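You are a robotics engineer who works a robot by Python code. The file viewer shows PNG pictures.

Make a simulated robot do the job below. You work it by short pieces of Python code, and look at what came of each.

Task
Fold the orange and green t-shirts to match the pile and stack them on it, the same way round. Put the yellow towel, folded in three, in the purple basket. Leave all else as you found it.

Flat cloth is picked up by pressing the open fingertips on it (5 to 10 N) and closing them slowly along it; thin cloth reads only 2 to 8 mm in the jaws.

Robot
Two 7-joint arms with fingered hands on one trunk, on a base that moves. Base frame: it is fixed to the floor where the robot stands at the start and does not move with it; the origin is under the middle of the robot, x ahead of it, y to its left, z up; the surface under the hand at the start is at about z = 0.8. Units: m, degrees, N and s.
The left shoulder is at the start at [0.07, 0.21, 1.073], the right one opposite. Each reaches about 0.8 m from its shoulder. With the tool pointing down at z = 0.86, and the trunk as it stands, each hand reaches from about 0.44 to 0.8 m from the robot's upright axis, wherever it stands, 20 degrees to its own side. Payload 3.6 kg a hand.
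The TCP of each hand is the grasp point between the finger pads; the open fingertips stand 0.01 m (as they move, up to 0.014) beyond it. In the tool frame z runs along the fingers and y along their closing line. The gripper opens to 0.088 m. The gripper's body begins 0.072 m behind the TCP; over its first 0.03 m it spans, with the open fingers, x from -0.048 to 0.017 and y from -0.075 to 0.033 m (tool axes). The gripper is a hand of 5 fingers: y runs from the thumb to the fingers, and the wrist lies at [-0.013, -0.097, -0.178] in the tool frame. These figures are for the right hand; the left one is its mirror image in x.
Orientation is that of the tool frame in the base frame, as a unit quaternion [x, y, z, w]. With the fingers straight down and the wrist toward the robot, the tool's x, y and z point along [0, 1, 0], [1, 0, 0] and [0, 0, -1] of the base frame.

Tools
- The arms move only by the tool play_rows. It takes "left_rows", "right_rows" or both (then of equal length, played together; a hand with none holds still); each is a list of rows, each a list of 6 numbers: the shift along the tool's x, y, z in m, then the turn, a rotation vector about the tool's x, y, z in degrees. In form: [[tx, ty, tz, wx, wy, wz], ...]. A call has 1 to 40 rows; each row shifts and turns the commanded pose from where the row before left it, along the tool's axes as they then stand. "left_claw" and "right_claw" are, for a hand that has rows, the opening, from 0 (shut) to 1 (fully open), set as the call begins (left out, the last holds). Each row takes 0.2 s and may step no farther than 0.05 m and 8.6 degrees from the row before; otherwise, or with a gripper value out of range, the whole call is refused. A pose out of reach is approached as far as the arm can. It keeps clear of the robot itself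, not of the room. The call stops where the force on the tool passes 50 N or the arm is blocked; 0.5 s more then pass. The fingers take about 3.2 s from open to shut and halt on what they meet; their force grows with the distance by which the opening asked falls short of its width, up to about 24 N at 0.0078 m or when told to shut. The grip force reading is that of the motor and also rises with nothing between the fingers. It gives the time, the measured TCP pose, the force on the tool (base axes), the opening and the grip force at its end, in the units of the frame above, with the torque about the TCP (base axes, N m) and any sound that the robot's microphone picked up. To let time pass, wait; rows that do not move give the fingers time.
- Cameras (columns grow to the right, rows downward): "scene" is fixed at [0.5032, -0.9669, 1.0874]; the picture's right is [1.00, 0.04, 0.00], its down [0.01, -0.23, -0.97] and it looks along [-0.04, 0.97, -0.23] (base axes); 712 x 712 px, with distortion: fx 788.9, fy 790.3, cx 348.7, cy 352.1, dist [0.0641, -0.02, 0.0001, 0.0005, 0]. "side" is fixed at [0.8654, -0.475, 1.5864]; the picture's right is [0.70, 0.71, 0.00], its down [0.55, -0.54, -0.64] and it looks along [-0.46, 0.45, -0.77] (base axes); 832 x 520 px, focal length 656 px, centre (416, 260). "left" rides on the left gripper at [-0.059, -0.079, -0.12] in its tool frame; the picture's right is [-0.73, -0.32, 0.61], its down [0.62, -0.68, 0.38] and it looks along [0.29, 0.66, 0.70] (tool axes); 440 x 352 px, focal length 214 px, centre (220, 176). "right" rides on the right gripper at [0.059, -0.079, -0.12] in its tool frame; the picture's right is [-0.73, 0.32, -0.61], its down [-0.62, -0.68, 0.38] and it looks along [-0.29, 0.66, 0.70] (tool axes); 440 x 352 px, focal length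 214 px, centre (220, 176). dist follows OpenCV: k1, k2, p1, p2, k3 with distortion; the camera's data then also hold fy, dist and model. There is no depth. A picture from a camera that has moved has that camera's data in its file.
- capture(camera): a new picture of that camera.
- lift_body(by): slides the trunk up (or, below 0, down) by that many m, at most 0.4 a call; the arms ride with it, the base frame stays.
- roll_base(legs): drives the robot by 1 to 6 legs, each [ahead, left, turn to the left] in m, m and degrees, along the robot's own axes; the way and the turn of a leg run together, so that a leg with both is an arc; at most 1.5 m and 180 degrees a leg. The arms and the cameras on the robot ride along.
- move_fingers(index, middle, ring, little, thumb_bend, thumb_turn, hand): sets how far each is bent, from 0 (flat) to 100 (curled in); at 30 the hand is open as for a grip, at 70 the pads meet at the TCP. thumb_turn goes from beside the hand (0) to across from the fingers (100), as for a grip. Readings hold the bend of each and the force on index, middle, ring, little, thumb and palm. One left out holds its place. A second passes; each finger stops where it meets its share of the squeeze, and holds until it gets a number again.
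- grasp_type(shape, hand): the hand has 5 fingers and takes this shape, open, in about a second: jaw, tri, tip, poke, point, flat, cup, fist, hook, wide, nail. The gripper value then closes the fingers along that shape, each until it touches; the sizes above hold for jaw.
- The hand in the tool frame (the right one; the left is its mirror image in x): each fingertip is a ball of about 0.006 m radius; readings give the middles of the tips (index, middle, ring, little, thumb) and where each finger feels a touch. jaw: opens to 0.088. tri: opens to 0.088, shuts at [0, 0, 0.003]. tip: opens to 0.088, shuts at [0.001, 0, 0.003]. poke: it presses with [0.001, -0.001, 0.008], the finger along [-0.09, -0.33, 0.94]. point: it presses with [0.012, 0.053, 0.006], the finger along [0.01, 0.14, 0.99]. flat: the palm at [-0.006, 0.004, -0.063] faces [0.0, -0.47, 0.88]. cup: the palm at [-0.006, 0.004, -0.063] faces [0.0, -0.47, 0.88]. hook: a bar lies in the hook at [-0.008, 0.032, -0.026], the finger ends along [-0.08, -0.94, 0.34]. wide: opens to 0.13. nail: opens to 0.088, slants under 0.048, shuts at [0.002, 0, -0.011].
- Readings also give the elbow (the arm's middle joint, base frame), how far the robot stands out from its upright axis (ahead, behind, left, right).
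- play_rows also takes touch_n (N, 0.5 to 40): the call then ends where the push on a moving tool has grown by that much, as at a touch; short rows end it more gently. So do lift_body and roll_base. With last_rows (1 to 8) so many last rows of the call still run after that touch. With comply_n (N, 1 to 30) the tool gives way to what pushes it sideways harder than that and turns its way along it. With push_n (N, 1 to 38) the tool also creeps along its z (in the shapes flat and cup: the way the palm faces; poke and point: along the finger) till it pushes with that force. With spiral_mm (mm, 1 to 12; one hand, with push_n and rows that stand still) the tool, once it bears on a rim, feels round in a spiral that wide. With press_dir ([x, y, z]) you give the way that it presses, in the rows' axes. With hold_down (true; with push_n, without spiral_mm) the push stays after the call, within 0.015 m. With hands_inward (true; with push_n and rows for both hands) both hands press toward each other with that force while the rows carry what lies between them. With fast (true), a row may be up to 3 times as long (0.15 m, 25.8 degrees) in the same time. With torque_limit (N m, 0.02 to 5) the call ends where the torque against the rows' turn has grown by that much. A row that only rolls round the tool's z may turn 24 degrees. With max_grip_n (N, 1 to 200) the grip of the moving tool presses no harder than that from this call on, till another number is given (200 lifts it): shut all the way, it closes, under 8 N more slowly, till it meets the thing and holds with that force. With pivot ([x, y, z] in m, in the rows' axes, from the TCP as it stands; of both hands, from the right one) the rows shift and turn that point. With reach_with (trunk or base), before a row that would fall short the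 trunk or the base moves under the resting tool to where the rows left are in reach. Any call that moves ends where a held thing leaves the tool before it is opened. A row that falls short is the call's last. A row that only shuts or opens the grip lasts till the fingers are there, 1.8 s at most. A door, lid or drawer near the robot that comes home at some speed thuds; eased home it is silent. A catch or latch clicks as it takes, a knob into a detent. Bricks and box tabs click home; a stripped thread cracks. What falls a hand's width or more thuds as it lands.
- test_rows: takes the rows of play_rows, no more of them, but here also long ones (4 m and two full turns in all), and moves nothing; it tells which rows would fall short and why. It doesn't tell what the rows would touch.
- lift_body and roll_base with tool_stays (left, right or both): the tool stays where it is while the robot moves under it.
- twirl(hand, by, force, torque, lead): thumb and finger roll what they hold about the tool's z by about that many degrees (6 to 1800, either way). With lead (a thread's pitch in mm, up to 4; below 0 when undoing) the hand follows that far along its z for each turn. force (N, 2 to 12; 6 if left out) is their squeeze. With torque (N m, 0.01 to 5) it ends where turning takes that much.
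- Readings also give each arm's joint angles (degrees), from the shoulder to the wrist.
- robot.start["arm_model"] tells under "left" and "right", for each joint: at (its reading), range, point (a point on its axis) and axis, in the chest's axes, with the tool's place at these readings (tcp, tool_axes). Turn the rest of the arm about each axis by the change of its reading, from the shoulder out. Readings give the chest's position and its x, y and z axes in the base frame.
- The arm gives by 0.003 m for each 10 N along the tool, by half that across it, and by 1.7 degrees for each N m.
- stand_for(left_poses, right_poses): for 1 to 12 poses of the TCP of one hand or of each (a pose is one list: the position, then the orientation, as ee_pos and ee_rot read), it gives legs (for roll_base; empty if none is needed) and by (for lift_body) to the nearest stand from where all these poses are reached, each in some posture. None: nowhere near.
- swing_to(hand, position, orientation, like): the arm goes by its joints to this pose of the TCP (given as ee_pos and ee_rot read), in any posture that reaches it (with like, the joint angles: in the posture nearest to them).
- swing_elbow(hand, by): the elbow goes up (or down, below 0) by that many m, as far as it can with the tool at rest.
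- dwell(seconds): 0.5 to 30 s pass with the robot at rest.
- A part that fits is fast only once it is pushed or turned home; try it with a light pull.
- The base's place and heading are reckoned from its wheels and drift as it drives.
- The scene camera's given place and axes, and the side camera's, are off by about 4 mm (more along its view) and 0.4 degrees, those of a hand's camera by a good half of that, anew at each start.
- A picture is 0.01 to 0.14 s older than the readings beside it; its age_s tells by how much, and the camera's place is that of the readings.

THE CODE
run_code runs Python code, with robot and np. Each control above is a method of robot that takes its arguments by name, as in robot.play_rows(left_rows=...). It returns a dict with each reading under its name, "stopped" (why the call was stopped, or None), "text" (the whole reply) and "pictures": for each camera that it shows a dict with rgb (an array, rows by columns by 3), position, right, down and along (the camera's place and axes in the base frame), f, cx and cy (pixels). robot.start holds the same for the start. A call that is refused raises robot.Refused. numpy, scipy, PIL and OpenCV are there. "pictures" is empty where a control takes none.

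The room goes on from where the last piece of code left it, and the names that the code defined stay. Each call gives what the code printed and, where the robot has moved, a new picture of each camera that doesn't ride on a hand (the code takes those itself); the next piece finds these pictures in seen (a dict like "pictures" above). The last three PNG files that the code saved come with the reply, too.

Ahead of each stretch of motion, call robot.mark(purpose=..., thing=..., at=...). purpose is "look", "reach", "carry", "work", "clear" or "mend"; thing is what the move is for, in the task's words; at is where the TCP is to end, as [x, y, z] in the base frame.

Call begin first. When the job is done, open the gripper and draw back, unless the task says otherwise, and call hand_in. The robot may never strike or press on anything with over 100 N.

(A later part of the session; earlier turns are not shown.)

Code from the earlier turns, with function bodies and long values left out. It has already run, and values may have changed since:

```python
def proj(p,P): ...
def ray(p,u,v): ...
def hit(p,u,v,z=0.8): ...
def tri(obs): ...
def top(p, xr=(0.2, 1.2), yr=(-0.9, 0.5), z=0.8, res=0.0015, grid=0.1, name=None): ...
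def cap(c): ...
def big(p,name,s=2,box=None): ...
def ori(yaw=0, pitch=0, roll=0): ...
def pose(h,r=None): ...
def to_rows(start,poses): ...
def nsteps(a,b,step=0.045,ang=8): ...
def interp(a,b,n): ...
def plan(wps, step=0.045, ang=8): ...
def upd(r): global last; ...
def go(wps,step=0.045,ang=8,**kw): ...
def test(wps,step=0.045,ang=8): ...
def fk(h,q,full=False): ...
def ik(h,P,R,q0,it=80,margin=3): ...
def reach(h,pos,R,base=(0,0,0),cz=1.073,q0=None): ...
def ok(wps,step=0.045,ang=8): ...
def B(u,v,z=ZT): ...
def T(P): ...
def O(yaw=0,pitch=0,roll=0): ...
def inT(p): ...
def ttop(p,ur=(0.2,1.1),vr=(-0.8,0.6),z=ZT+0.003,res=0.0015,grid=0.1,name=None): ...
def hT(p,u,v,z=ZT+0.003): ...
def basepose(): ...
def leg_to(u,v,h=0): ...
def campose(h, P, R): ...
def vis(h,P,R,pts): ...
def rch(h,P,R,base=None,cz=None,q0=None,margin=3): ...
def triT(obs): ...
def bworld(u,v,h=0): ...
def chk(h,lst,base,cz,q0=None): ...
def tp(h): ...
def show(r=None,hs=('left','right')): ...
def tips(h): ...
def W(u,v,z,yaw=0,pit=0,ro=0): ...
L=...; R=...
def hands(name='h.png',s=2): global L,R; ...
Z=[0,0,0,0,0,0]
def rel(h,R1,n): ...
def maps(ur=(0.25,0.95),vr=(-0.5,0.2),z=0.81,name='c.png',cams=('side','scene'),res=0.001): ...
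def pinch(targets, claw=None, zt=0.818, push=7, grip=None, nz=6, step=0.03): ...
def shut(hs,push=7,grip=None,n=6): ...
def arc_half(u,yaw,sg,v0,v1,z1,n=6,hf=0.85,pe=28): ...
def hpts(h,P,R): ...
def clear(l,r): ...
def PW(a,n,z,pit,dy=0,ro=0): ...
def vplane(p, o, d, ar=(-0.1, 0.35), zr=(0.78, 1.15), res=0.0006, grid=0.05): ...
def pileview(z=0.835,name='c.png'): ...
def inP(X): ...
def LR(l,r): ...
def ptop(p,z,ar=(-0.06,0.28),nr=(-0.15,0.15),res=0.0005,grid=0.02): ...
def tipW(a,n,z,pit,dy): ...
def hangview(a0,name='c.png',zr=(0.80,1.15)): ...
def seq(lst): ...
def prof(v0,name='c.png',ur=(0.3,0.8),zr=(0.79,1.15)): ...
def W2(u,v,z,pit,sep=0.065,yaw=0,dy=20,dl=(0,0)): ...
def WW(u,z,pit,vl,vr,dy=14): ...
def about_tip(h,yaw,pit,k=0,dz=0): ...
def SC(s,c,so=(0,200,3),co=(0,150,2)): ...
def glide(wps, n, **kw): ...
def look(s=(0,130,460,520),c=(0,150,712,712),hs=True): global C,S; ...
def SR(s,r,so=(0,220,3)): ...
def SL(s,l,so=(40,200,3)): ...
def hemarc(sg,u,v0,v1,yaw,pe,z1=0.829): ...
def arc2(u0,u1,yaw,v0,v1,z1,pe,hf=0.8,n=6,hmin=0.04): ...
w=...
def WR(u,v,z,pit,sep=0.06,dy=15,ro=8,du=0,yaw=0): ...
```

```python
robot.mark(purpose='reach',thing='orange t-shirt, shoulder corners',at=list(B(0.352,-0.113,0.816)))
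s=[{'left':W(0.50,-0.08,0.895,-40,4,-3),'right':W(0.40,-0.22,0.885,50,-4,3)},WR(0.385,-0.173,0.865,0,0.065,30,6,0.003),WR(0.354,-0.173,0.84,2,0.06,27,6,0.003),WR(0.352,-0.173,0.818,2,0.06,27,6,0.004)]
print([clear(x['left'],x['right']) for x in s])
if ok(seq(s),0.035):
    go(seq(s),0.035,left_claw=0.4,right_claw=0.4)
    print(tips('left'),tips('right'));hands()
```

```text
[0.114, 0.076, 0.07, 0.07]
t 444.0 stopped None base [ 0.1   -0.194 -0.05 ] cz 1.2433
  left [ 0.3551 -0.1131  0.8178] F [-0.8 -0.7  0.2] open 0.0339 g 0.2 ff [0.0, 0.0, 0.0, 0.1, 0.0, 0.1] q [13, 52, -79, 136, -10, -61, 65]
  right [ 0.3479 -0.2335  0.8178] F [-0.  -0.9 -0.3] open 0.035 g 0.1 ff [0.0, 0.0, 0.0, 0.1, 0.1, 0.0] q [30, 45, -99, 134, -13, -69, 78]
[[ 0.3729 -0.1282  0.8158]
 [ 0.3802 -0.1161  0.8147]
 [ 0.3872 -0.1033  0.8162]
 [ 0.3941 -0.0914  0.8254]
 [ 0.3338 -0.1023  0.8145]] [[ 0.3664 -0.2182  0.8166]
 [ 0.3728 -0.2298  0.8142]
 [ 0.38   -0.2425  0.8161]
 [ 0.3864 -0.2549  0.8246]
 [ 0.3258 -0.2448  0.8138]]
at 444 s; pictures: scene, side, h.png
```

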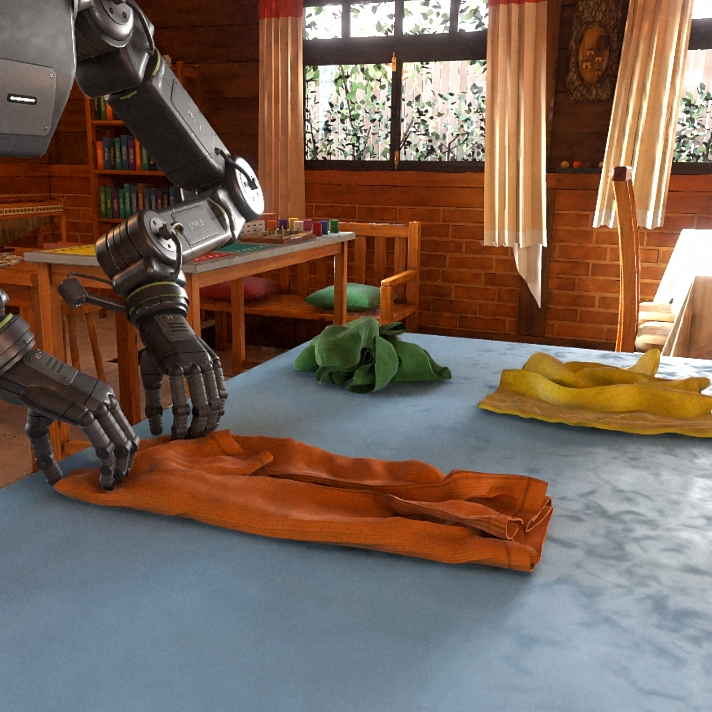

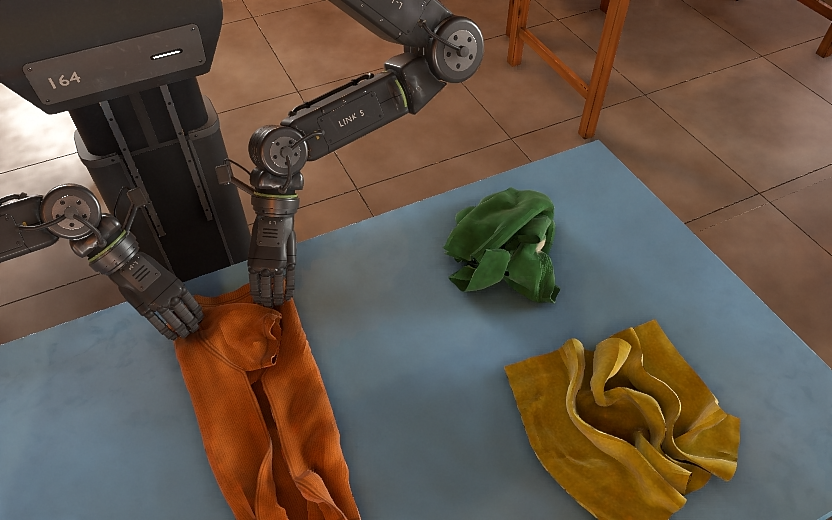

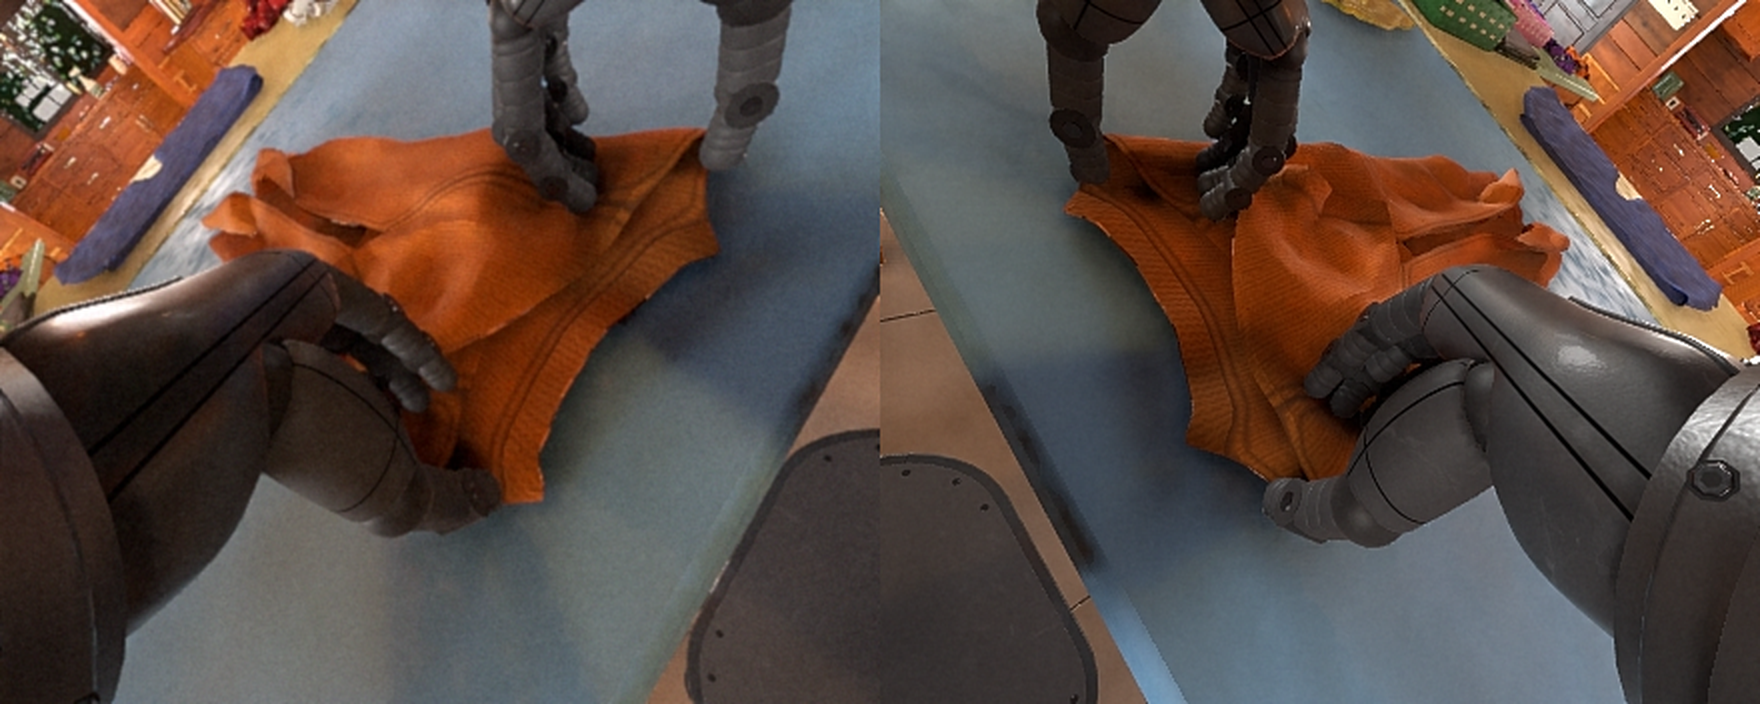

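```python
s=[WR(0.357,-0.173,0.83,2,0.06,27,6,0.004),WR(0.365,-0.173,0.828,2,0.06,27,6,0.002),WR(0.365,-0.173,0.817,2,0.06,27,6,0.002)]
go(seq(s),0.02)
upd(robot.play_rows(left_rows=[Z]*5,right_rows=[Z]*5,push_n=7));show()
hands('a.png')
shut(['left','right'],grip=12)
hands()
```

```text
t 445.5 stopped None base [ 0.1   -0.194 -0.05 ] cz 1.2442
  left [ 0.3667 -0.1136  0.8173] F [-0.7 -0.   0.5] open 0.0337 g 0.1 ff [0.0, 0.1, 0.0, 0.0, 0.0, 0.1] q [15, 52, -80, 134, -9, -60, 66]
  right [ 0.3631 -0.2331  0.8175] F [ 0.7 -0.4  0.6] open 0.035 g 0.0 ff [0.0, 0.1, 0.0, 0.1, 0.1, 0.0] q [31, 45, -98, 133, -11, -68, 78]
t 447.1 stopped None base [ 0.1   -0.194 -0.05 ] cz 1.2443
  left [ 0.3666 -0.1139  0.8125] F [-0.   1.4  6.6] open 0.035 g 0.1 ff [0.0, 0.0, 0.1, 0.0, 0.0, 0.1] q [15, 51, -80, 133, -10, -60, 66]
  right [ 0.3627 -0.2328  0.8131] F [ 0.6 -0.9  8.2] open 0.0359 g 0.1 ff [0.0, 0.0, 0.0, 0.0, 0.1, 0.0] q [31, 45, -98, 132, -11, -67, 78]
t 450.4 stopped None base [ 0.1   -0.194 -0.05 ] cz 1.2443
  left [ 0.3663 -0.1149  0.8129] F [-1.1 -2.7  7.7] open 0.0 g 11.6 ff [0.0, 0.0, 0.0, 0.0, 0.1, 0.0] q [15, 51, -80, 133, -10, -59, 66]
  right [ 0.3624 -0.2317  0.8139] F [1.2 0.9 8.5] open 0.0 g 11.8 ff [0.1, 0.0, 0.1, 0.1, 0.0, 0.0] q [30, 44, -97, 132, -11, -67, 78]
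at 450 s; pictures: scene, side, a.png, h.png
```

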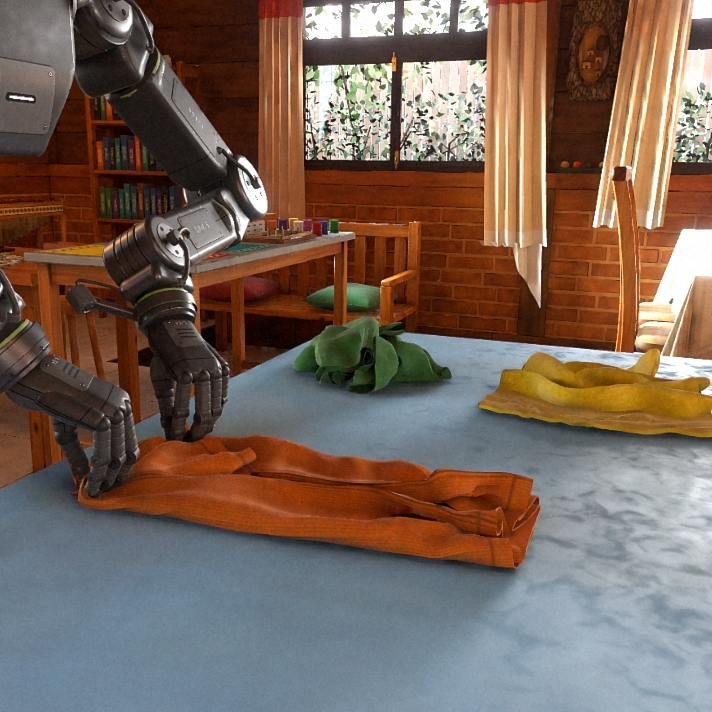

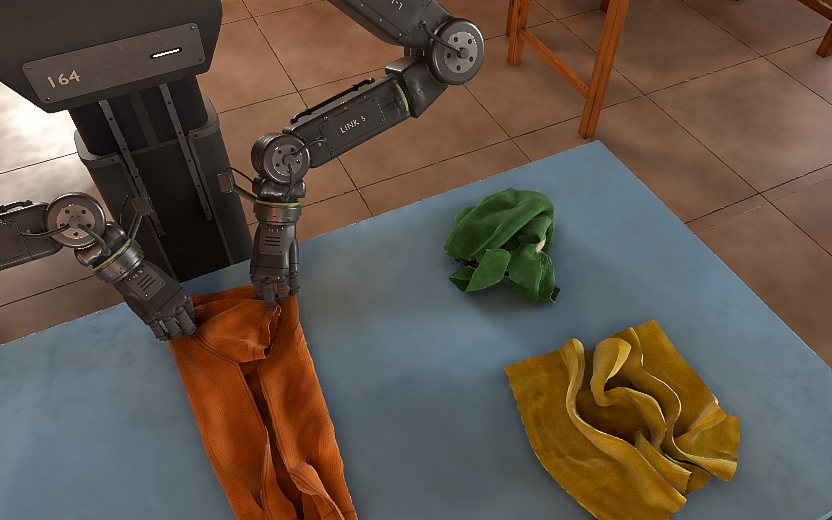

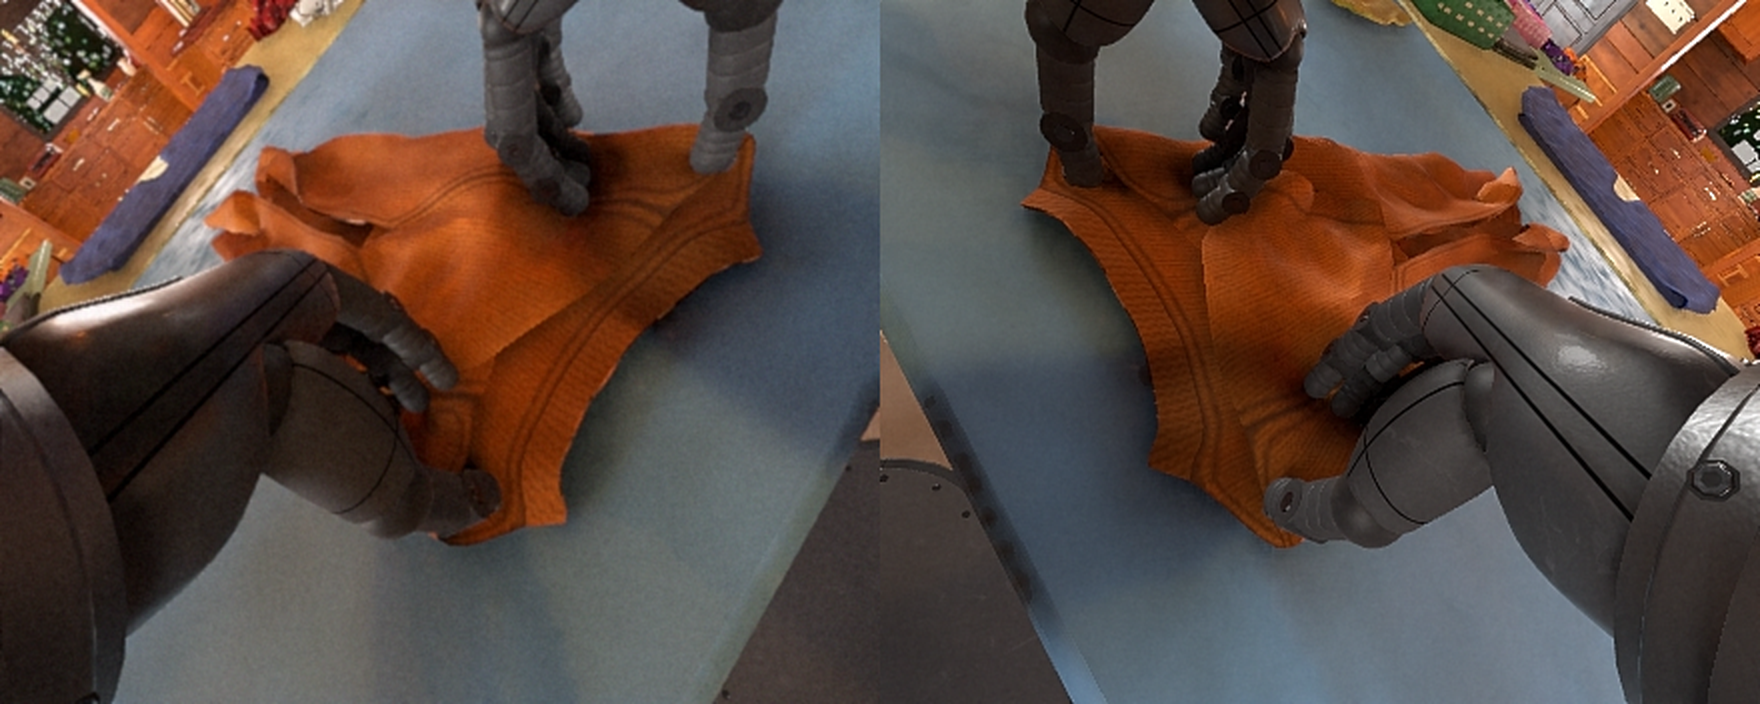

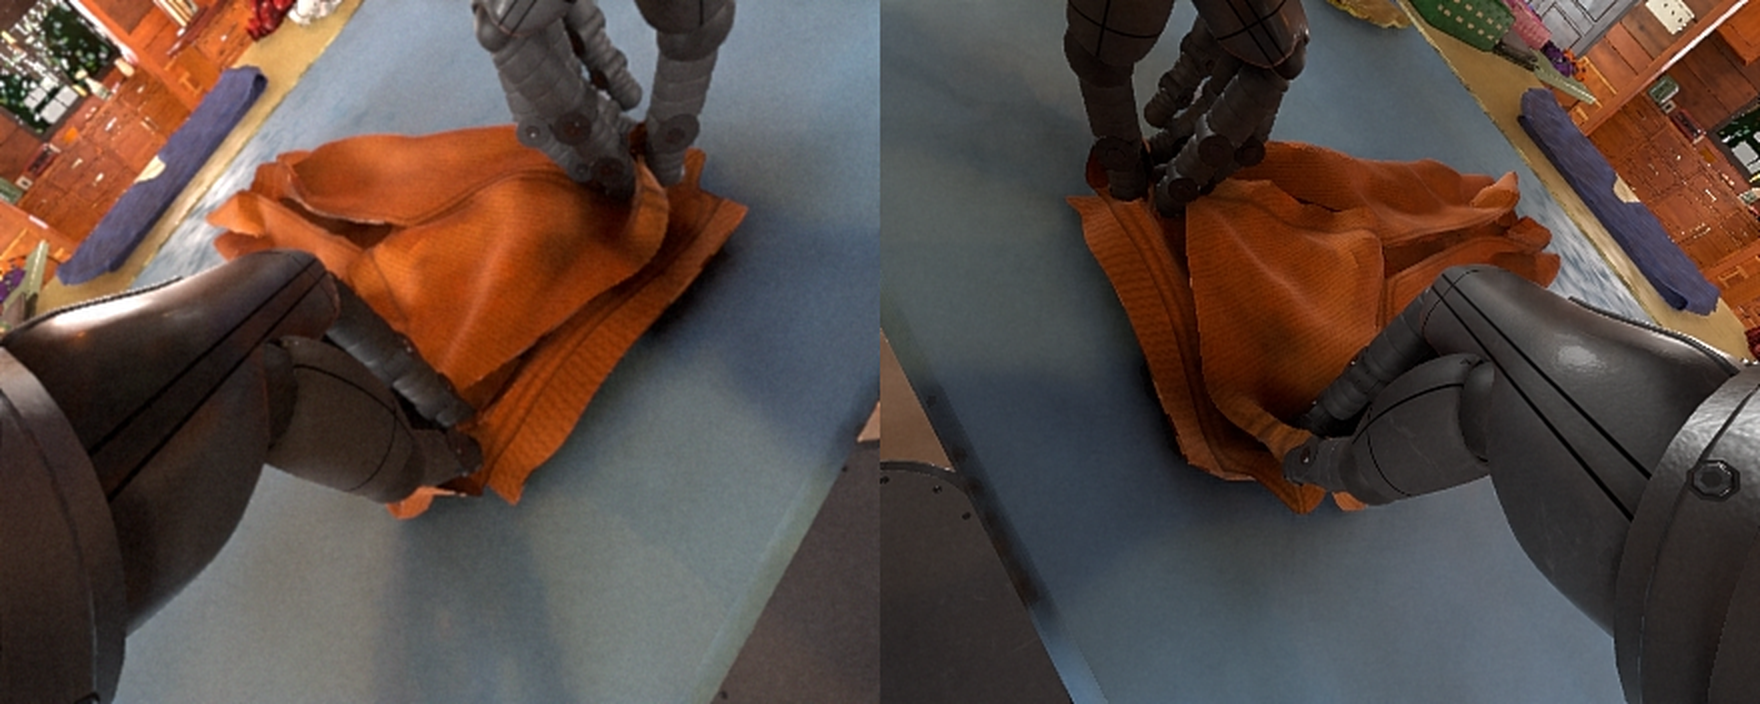

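```python
robot.mark(purpose='work',thing='orange t-shirt, fold in half',at=list(B(0.65,-0.125,0.845)))
def halfarc(u0,u1,v0,v1,z1,pe,h,ks,n=8,sep=0.058,dy=27,ro=6):
    c=(u0+u1)/2;r=(u1-u0)/2;out=[]
    for k in ks:
        th=np.pi*k/n
        out.append(WR(c-r*np.cos(th),v0+(v1-v0)*k/n,0.813+h*np.sin(th)+(z1-0.813)*k/n,2+(pe-2)*k/n,sep,dy,ro))
    return out
s=[WR(0.372,-0.173,0.84,0,0.058,27,6),WR(0.395,-0.174,0.875,-4,0.058,27,6)]+halfarc(0.365,0.65,-0.173,-0.182,0.845,-24,0.105,[3,4,5])
print([clear(x['left'],x['right']) for x in s])
if ok(seq(s),0.025):
    go(seq(s),0.025);hands()
```

```text
[0.062, 0.053, 0.045, 0.038, 0.031]
t 453.5 stopped None base [ 0.1   -0.194 -0.05 ] cz 1.2434
  left [ 0.5626 -0.1205  0.9276] F [-1.7 -0.4  0.5] open 0.0 g 11.7 ff [0.0, 0.0, 0.0, 0.0, 0.0, 0.0] q [62, 39, -78, 111, 56, -71, 46]
  right [ 0.5621 -0.2373  0.927 ] F [ 1.4  1.3 -1.1] open 0.0 g 11.6 ff [0.0, 0.0, 0.0, 0.1, 0.1, 0.0] q [67, 36, -85, 109, 56, -68, 51]
at 454 s; pictures: scene, side, h.png
```

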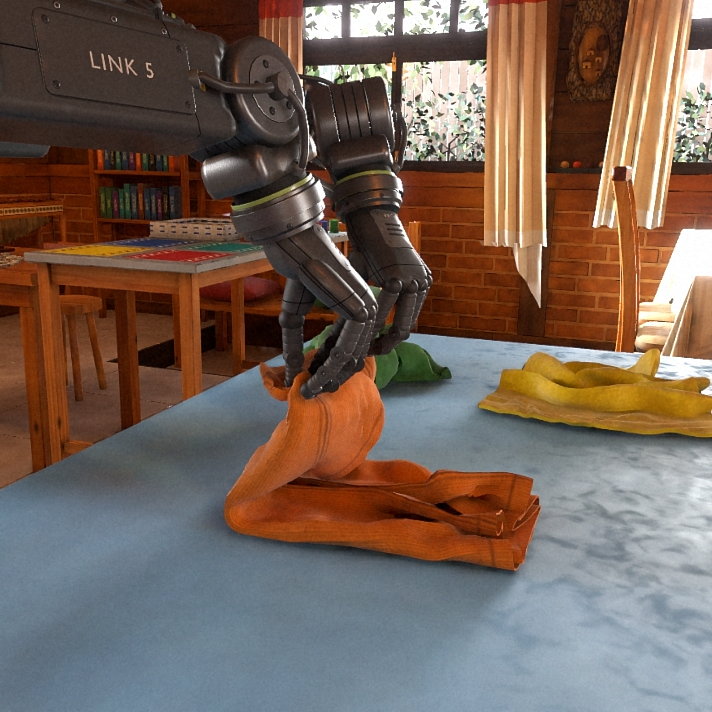

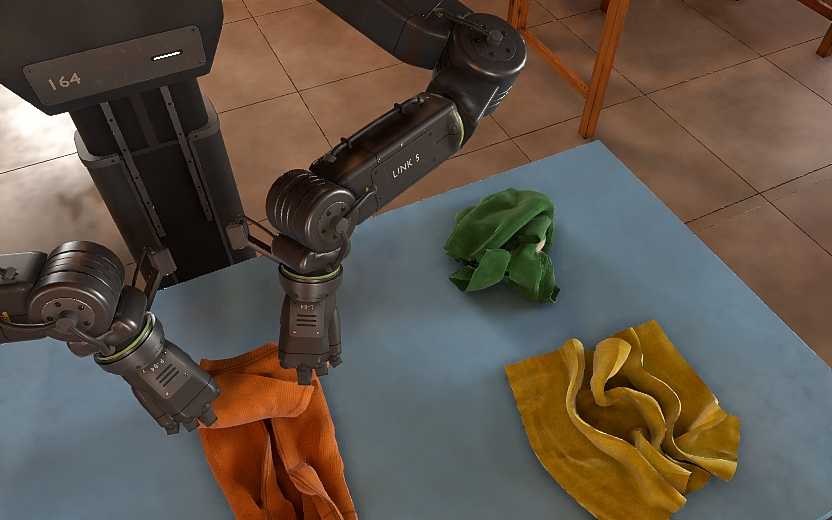

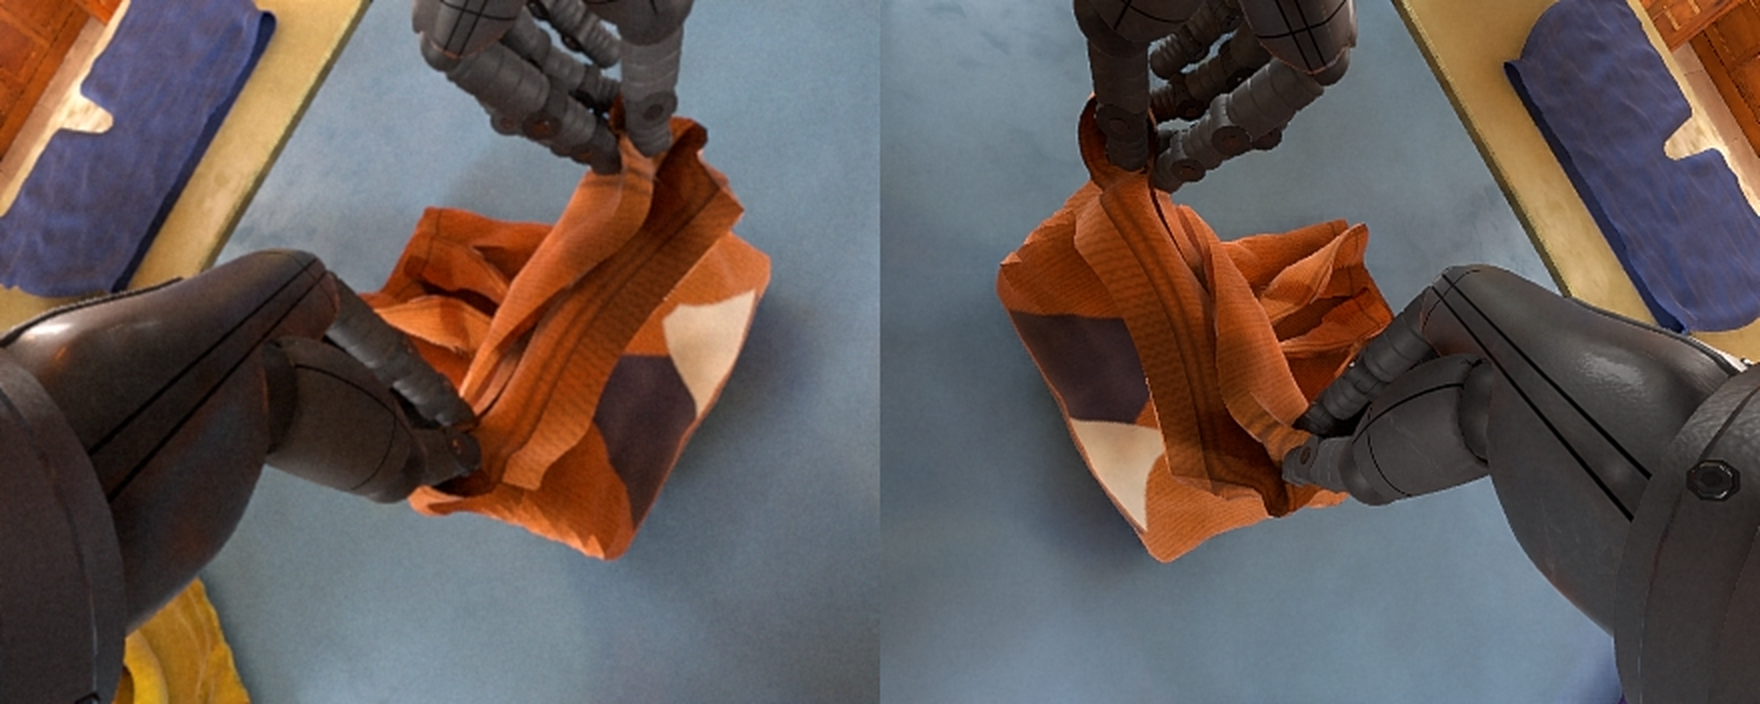

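```python
C=cap('scene');S=cap('side')
def onv(p,px,py,v):
    a=hT(p,px,py,0.8);b=hT(p,px,py,0.9);t=(v-a[1])/(b[1]-a[1]);return a+t*(b-a)
print('bend',onv(C,224,515,-0.258),'hem',onv(C,516,571,-0.25),hT(C,516,571,0.803))
print(LR((610,558),(1000,265)),LR((772,262),(1165,562)),LR((425,208),(1392,322)))
big(C,'b.png',3,(150,330,600,610))
```

```text
bend [ 0.49335539 -0.258       0.82273212] hem [ 0.71664101 -0.25        0.81554236] [ 0.7134 -0.2268  0.803 ]
(array([ 0.5045, -0.0992,  0.8327]), array([0.0016, 0.0016])) (array([ 0.5049, -0.2648,  0.8266]), array([0.0009, 0.0009])) (array([ 0.6779, -0.2181,  0.8658]), array([0.0034, 0.0034]))
at 454 s; pictures: b.png
```

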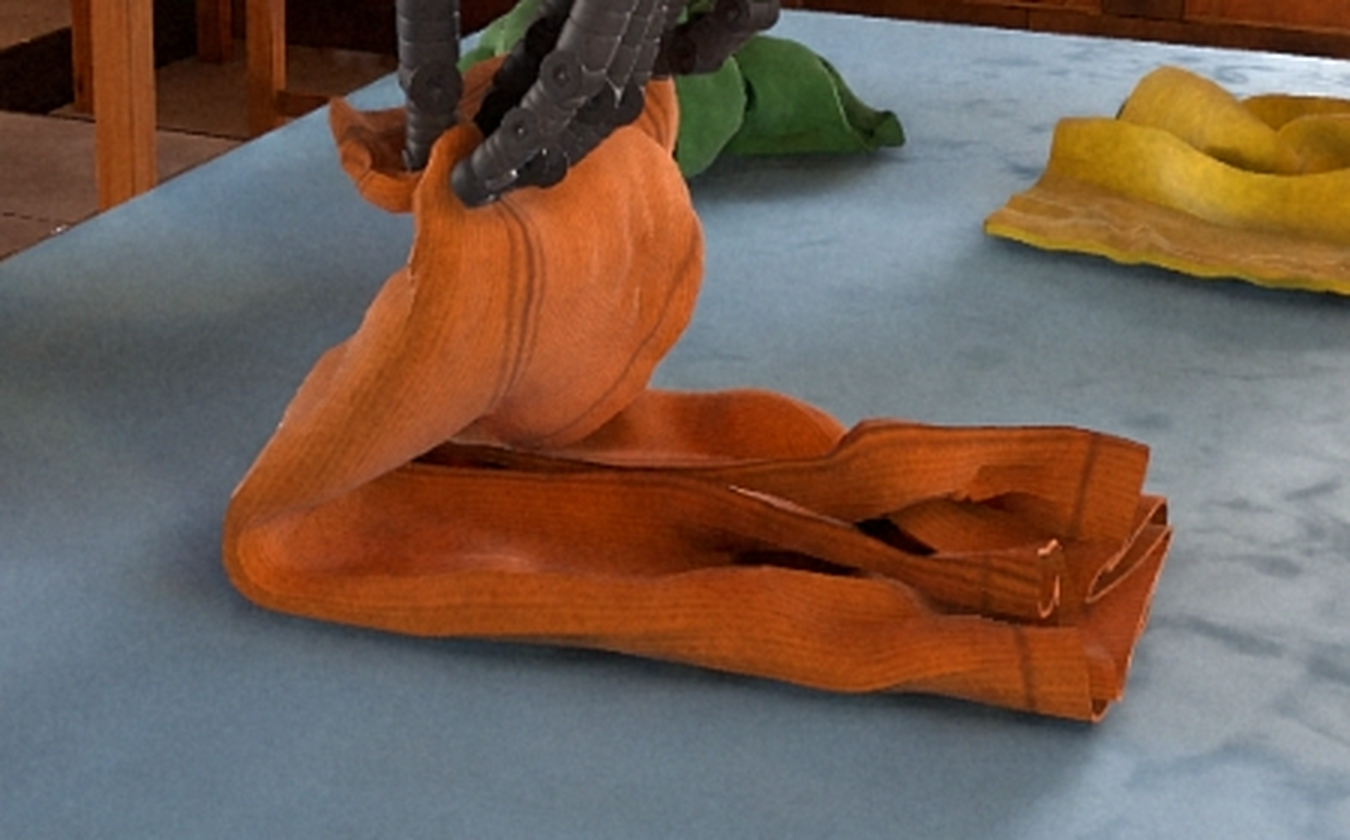

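```python
s=[WR(0.595,-0.18,0.925,-18,0.058,27,6),WR(0.628,-0.181,0.893,-22,0.058,27,6),WR(0.646,-0.182,0.862,-24,0.058,27,6),WR(0.65,-0.182,0.845,-25,0.058,27,6)]
if ok(seq(s),0.02):
    go(seq(s),0.02);hands()
    C=cap('scene');big(C,'b.png',3,(150,330,600,610))
```

```text
t 455.7 stopped None base [ 0.1   -0.194 -0.05 ] cz 1.2439
  left [ 0.6501 -0.1231  0.8445] F [-1.5  0.   2.3] open 0.0 g 12.3 ff [0.0, 0.0, 0.0, 0.0, 0.0, 0.1] q [64, 21, -84, 68, 68, -65, 24]
  right [ 0.6507 -0.2403  0.8449] F [0.8 2.2 0.1] open 0.0 g 12.0 ff [0.0, 0.1, 0.0, 0.0, 0.1, 0.0] q [66, 19, -87, 67, 70, -64, 26]
at 457 s; pictures: scene, side, h.png, b.png
```

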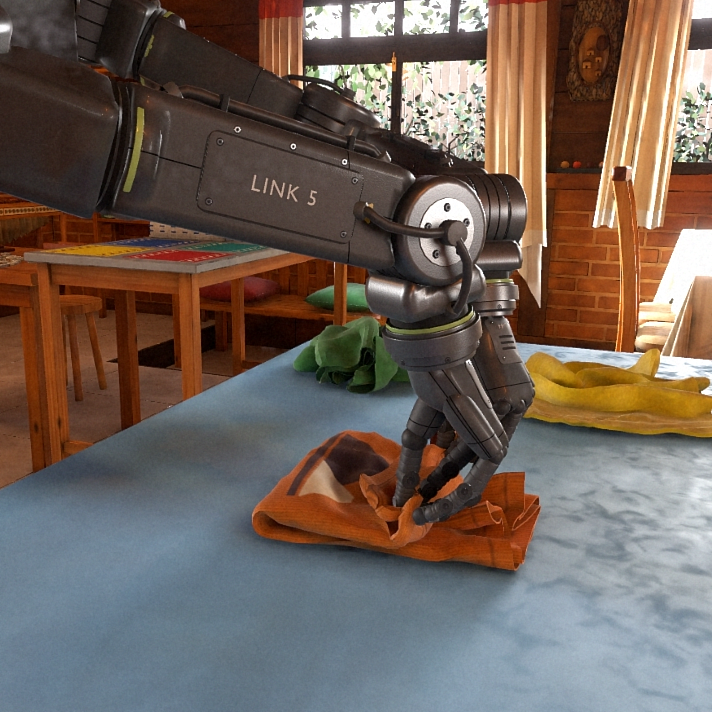

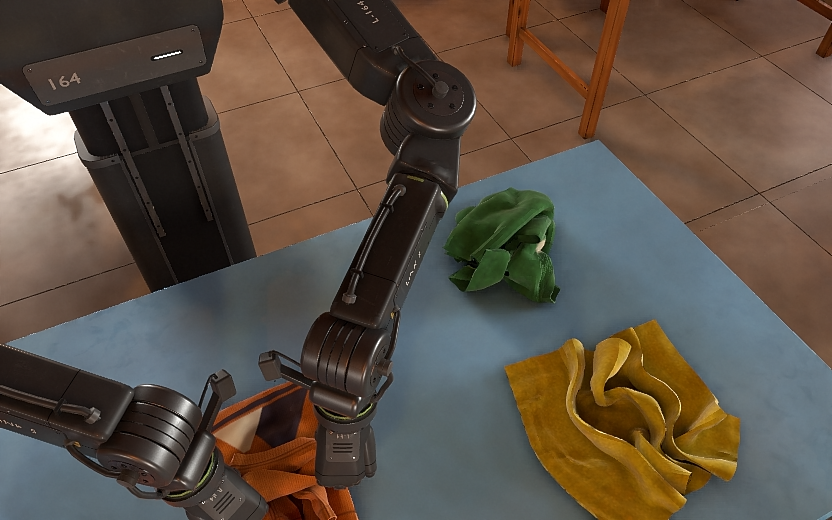

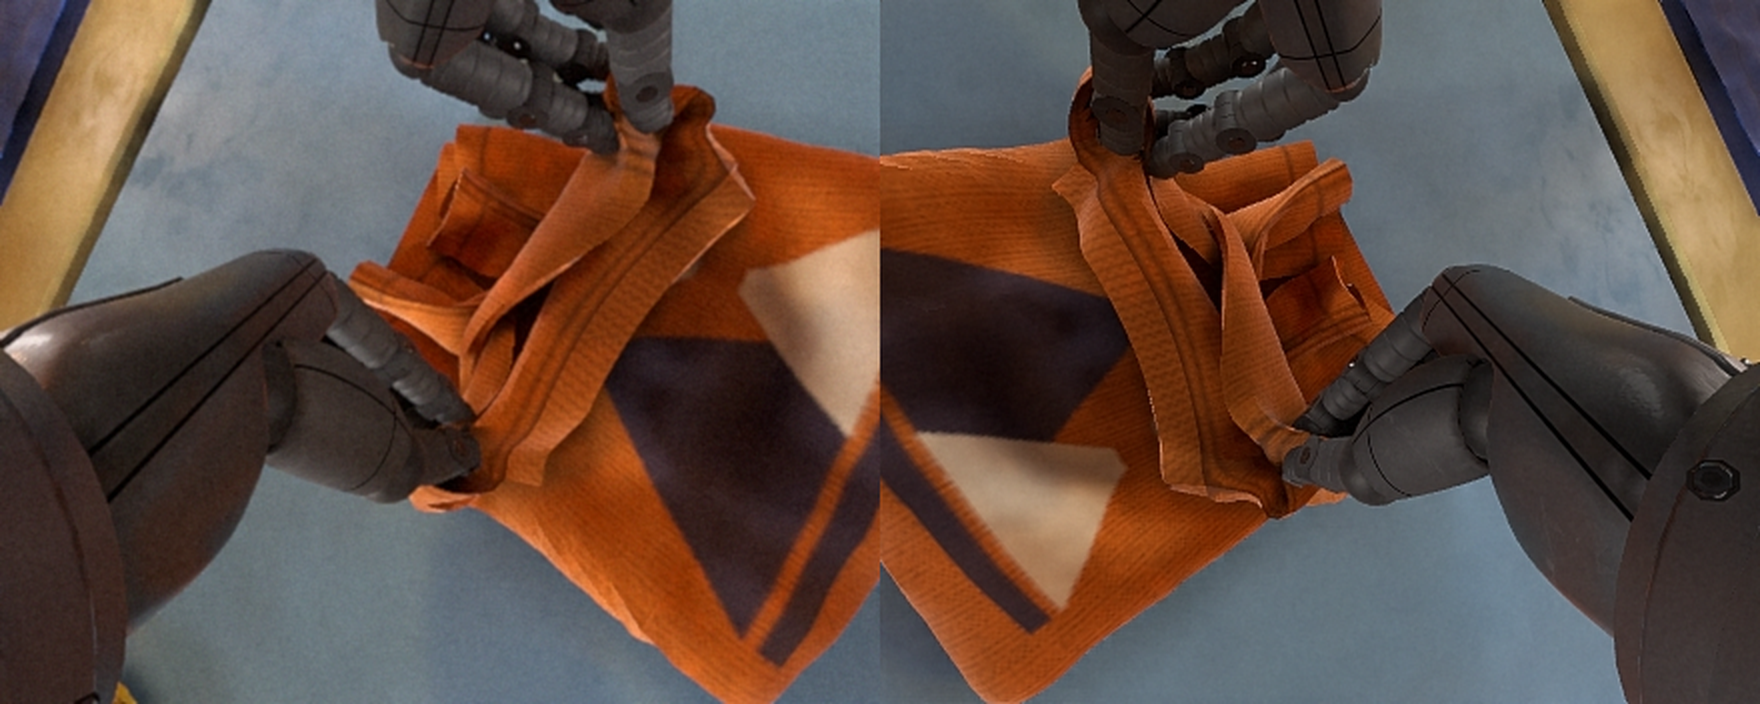

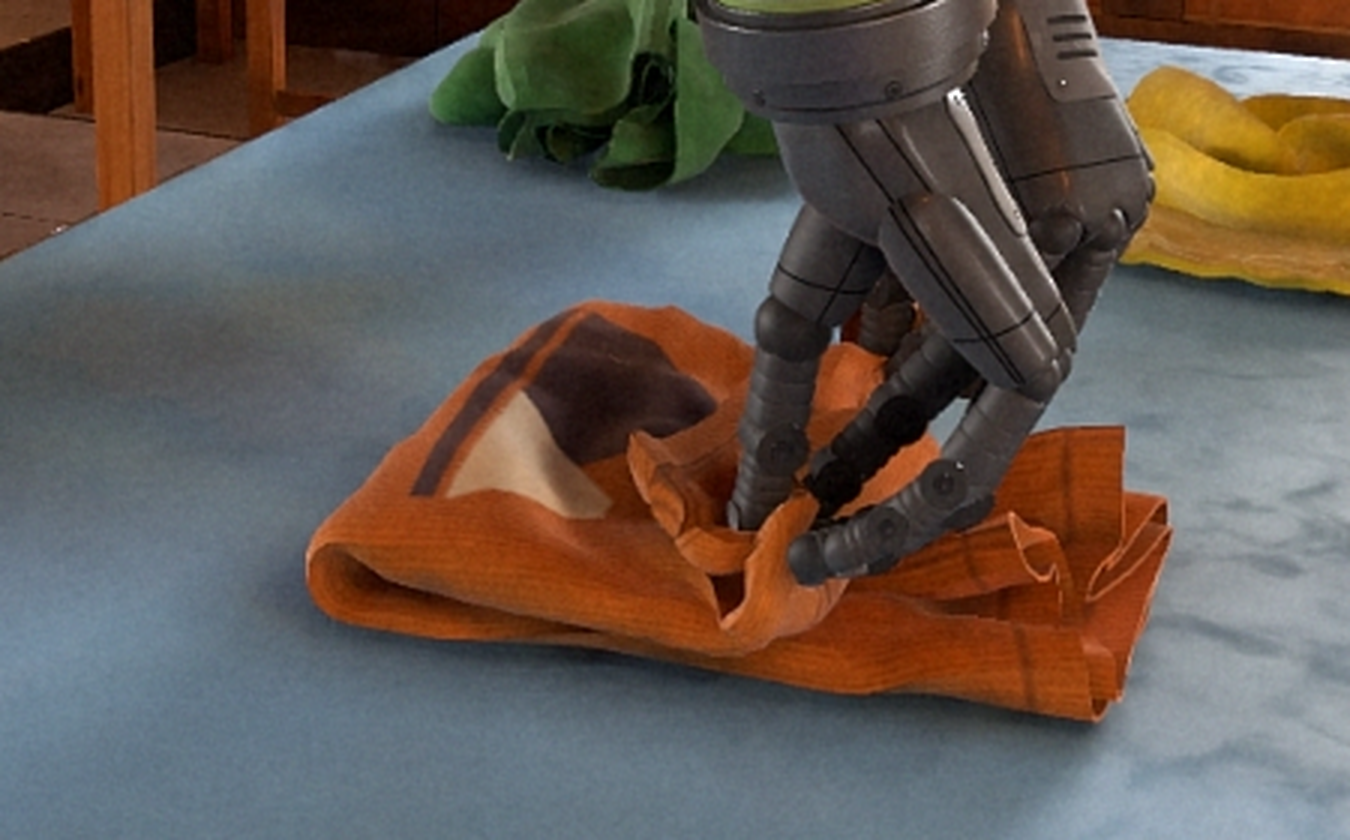

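```python
robot.mark(purpose='clear',thing='orange t-shirt, collar end',at=list(B(0.66,-0.125,0.89)))
glide(WR(0.662,-0.182,0.852,-20,0.06,27,6),7,left_claw=0.45,right_claw=0.45)
s=[WR(0.672,-0.182,0.885,-8,0.064,27,6),WR(0.65,-0.182,0.905,-2,0.066,27,6)]
go(seq(s),0.03);hands()
C=cap('scene');big(C,'b.png',3,(150,330,600,610))
```

```text
t 459.5 stopped None base [ 0.1   -0.194 -0.05 ] cz 1.2439
  left [ 0.6619 -0.122   0.8518] F [-1.4  0.4  0.1] open 0.0398 g 0.0 ff [0.0, 0.1, 0.0, 0.0, 0.0, 0.1] q [64, 23, -82, 71, 66, -62, 25]
  right [ 0.6616 -0.2422  0.8522] F [ 0.7  1.8 -0.3] open 0.0392 g 0.0 ff [0.0, 0.0, 0.1, 0.0, 0.1, 0.0] q [66, 21, -86, 70, 68, -60, 27]
t 460.9 stopped None base [ 0.1   -0.194 -0.05 ] cz 1.2439
  left [ 0.6505 -0.1157  0.905 ] F [-0.7 -0.7  0.1] open 0.0398 g 0.0 ff [0.0, 0.1, 0.0, 0.1, 0.0, 0.1] q [62, 37, -81, 96, 51, -52, 39]
  right [ 0.6507 -0.2481  0.9048] F [ 0.9 -0.2 -0.1] open 0.0392 g 0.0 ff [0.0, 0.0, 0.0, 0.0, 0.1, 0.0] q [64, 35, -83, 95, 50, -52, 42]
at 462 s; pictures: scene, side, h.png, b.png
```

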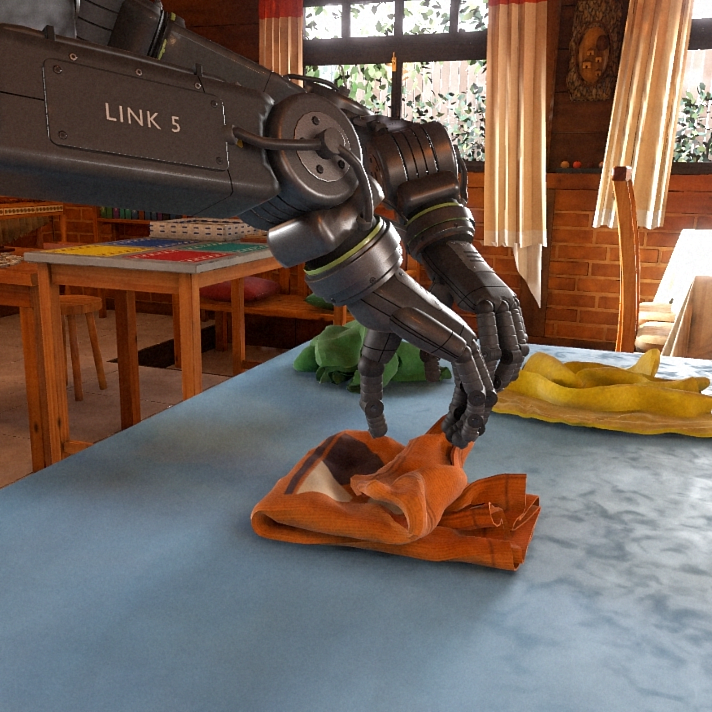

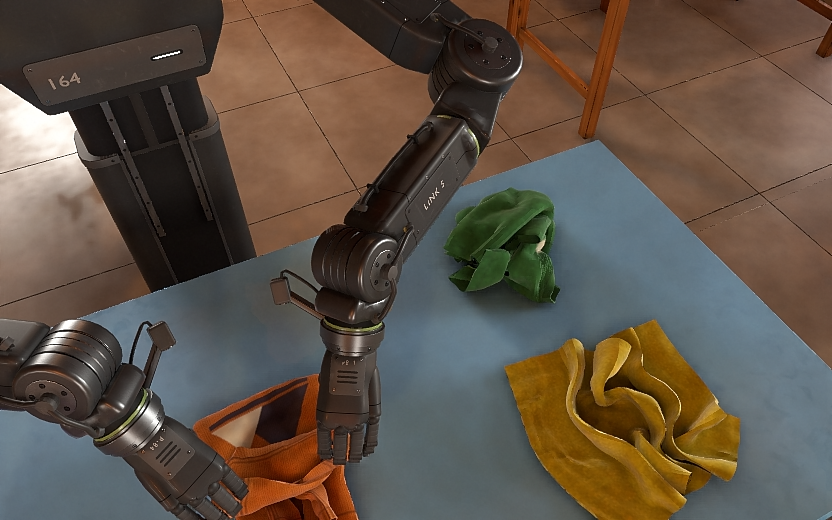

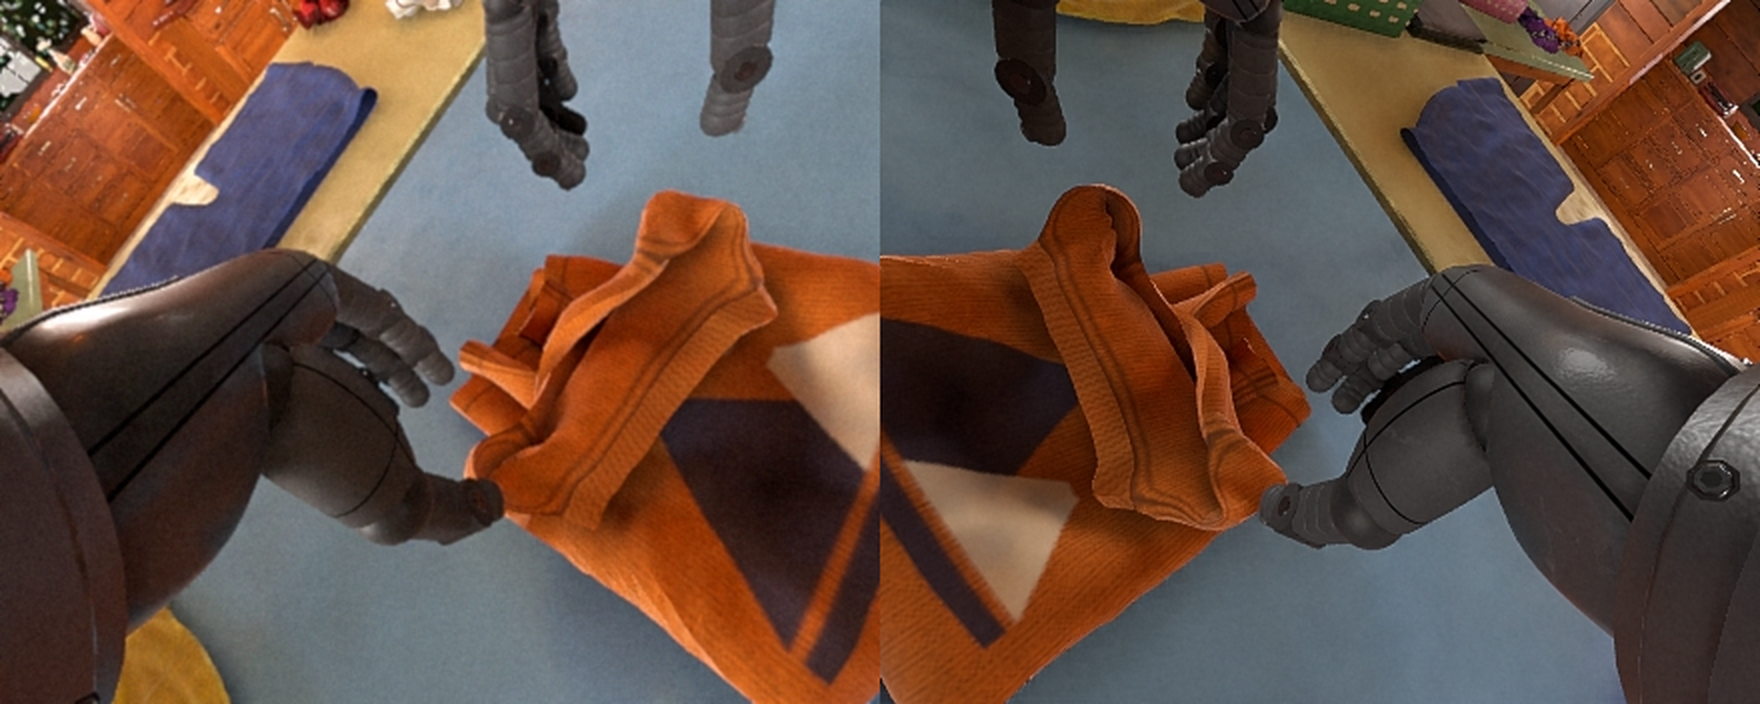

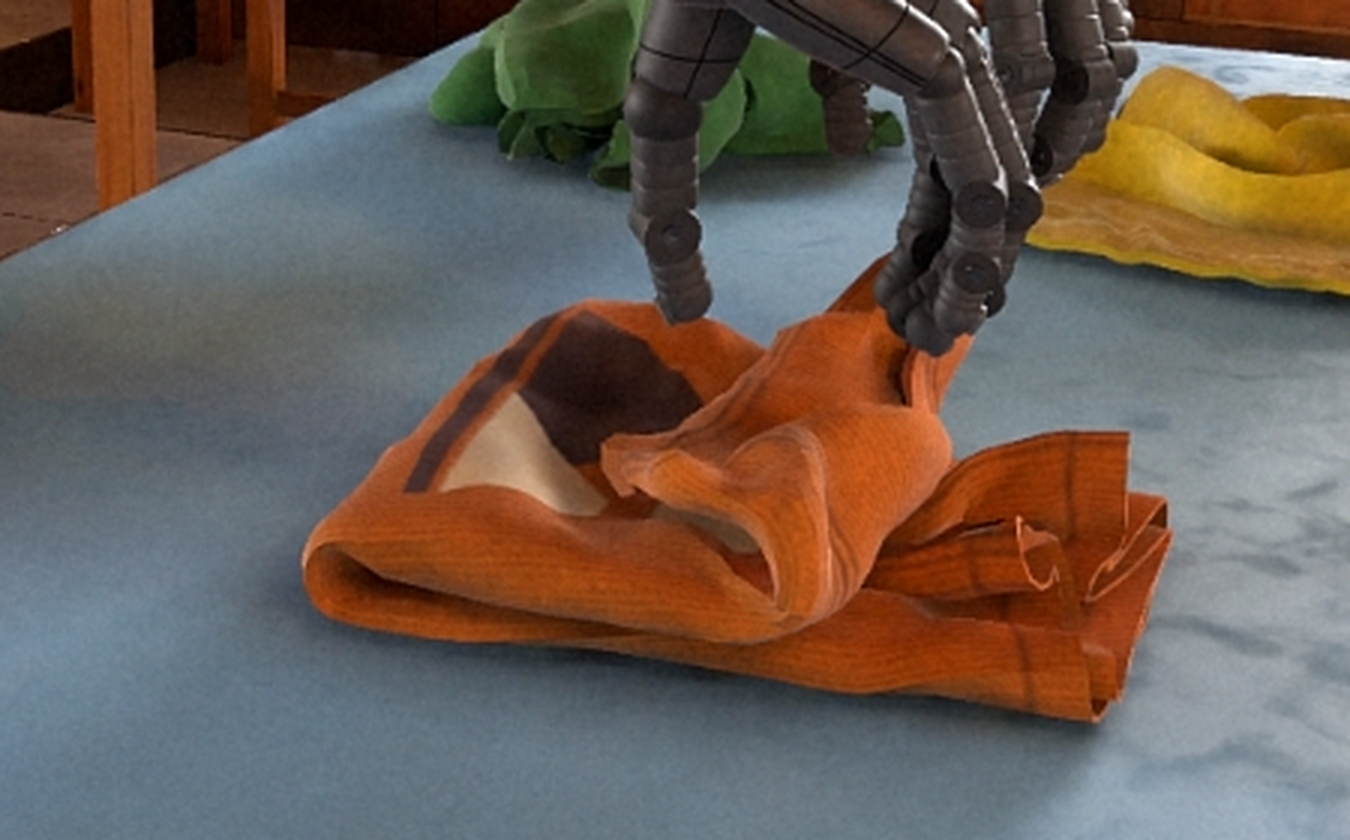

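```python
for n,l,r in [('neckL',(598,528),(1022,268)),('neckR',(775,315),(1100,505)),('darkpeak',(688,400),(1078,392)),('lightpk',(770,347),(1072,482)),('darkcornerL',(783,668),(880,330)),('shR',(740,205),(1222,525)),('shL',(505,510),(1075,190))]:
    print(n,LR(l,r))
print(triT([(C,150+520/3,330+393/3),(R,(965-880)/2,463/2)]))
s=[WR(0.61,-0.182,0.89,18,0.05,27,0),WR(0.593,-0.182,0.853,28,0.045,27,0)]
print([clear(x['left'],x['right']) for x in s])
```

```text
neckL (array([ 0.6155, -0.114 ,  0.8292]), array([0.0012, 0.0012]))
neckR (array([ 0.5953, -0.2279,  0.8353]), array([0.0003, 0.0003]))
darkpeak (array([ 0.6089, -0.1807,  0.8329]), array([0.0009, 0.0009]))
lightpk (array([ 0.5914, -0.2143,  0.8337]), array([0.0001, 0.0001]))
darkcornerL (array([ 0.5535, -0.1109,  0.8028]), array([0.0095, 0.0095]))
shR (array([ 0.6227, -0.2606,  0.8595]), array([0.001, 0.001]))
shL (array([ 0.6425, -0.0996,  0.8599]), array([0.002, 0.002]))
(array([ 0.5593, -0.1987,  0.8557]), array([0.0068, 0.0068]))
[0.053, 0.049]
at 462 s; pictures: none, as the robot has not moved
```

```python
def tri3(l=None,r=None,c=None,s=None):
    o=[]
    if l: o.append((L,l[0]/2,l[1]/2))
    if r: o.append((R,(r[0]-880)/2,r[1]/2))
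    if c: o.append((C,*c))
    if s: o.append((S,*s))
    return triT(o)
cb=lambda x,y:(150+x/3,330+y/3)
print(tri3((775,315),(1100,505),cb(603,442)),tri3(None,(1100,505),cb(603,442)),tri3((775,315),None,cb(603,442)))
print('light peak',tri3((770,347),(1072,482),cb(607,510)))
print('light base',tri3(None,(1013,622),cb(445,490)))
print('stripe end',tri3(None,(990,642),cb(410,492)))
S=cap('side');big(S,'a.png',4,(160,340,400,520))
```

```text
(array([ 0.5905, -0.2248,  0.8525]), array([0.0059, 0.0048, 0.0048])) (array([ 0.59  , -0.2303,  0.8576]), array([0.0018, 0.0018])) (array([ 0.5885, -0.2199,  0.8528]), array([0.004, 0.004]))
light peak (array([ 0.5891, -0.2155,  0.8331]), array([0.0025, 0.0027, 0.0052]))
light base (array([ 0.555 , -0.2476,  0.8459]), array([0.0027, 0.0027]))
stripe end (array([ 0.5473, -0.2491,  0.8446]), array([0.0038, 0.0038]))
at 462 s; pictures: a.png
```

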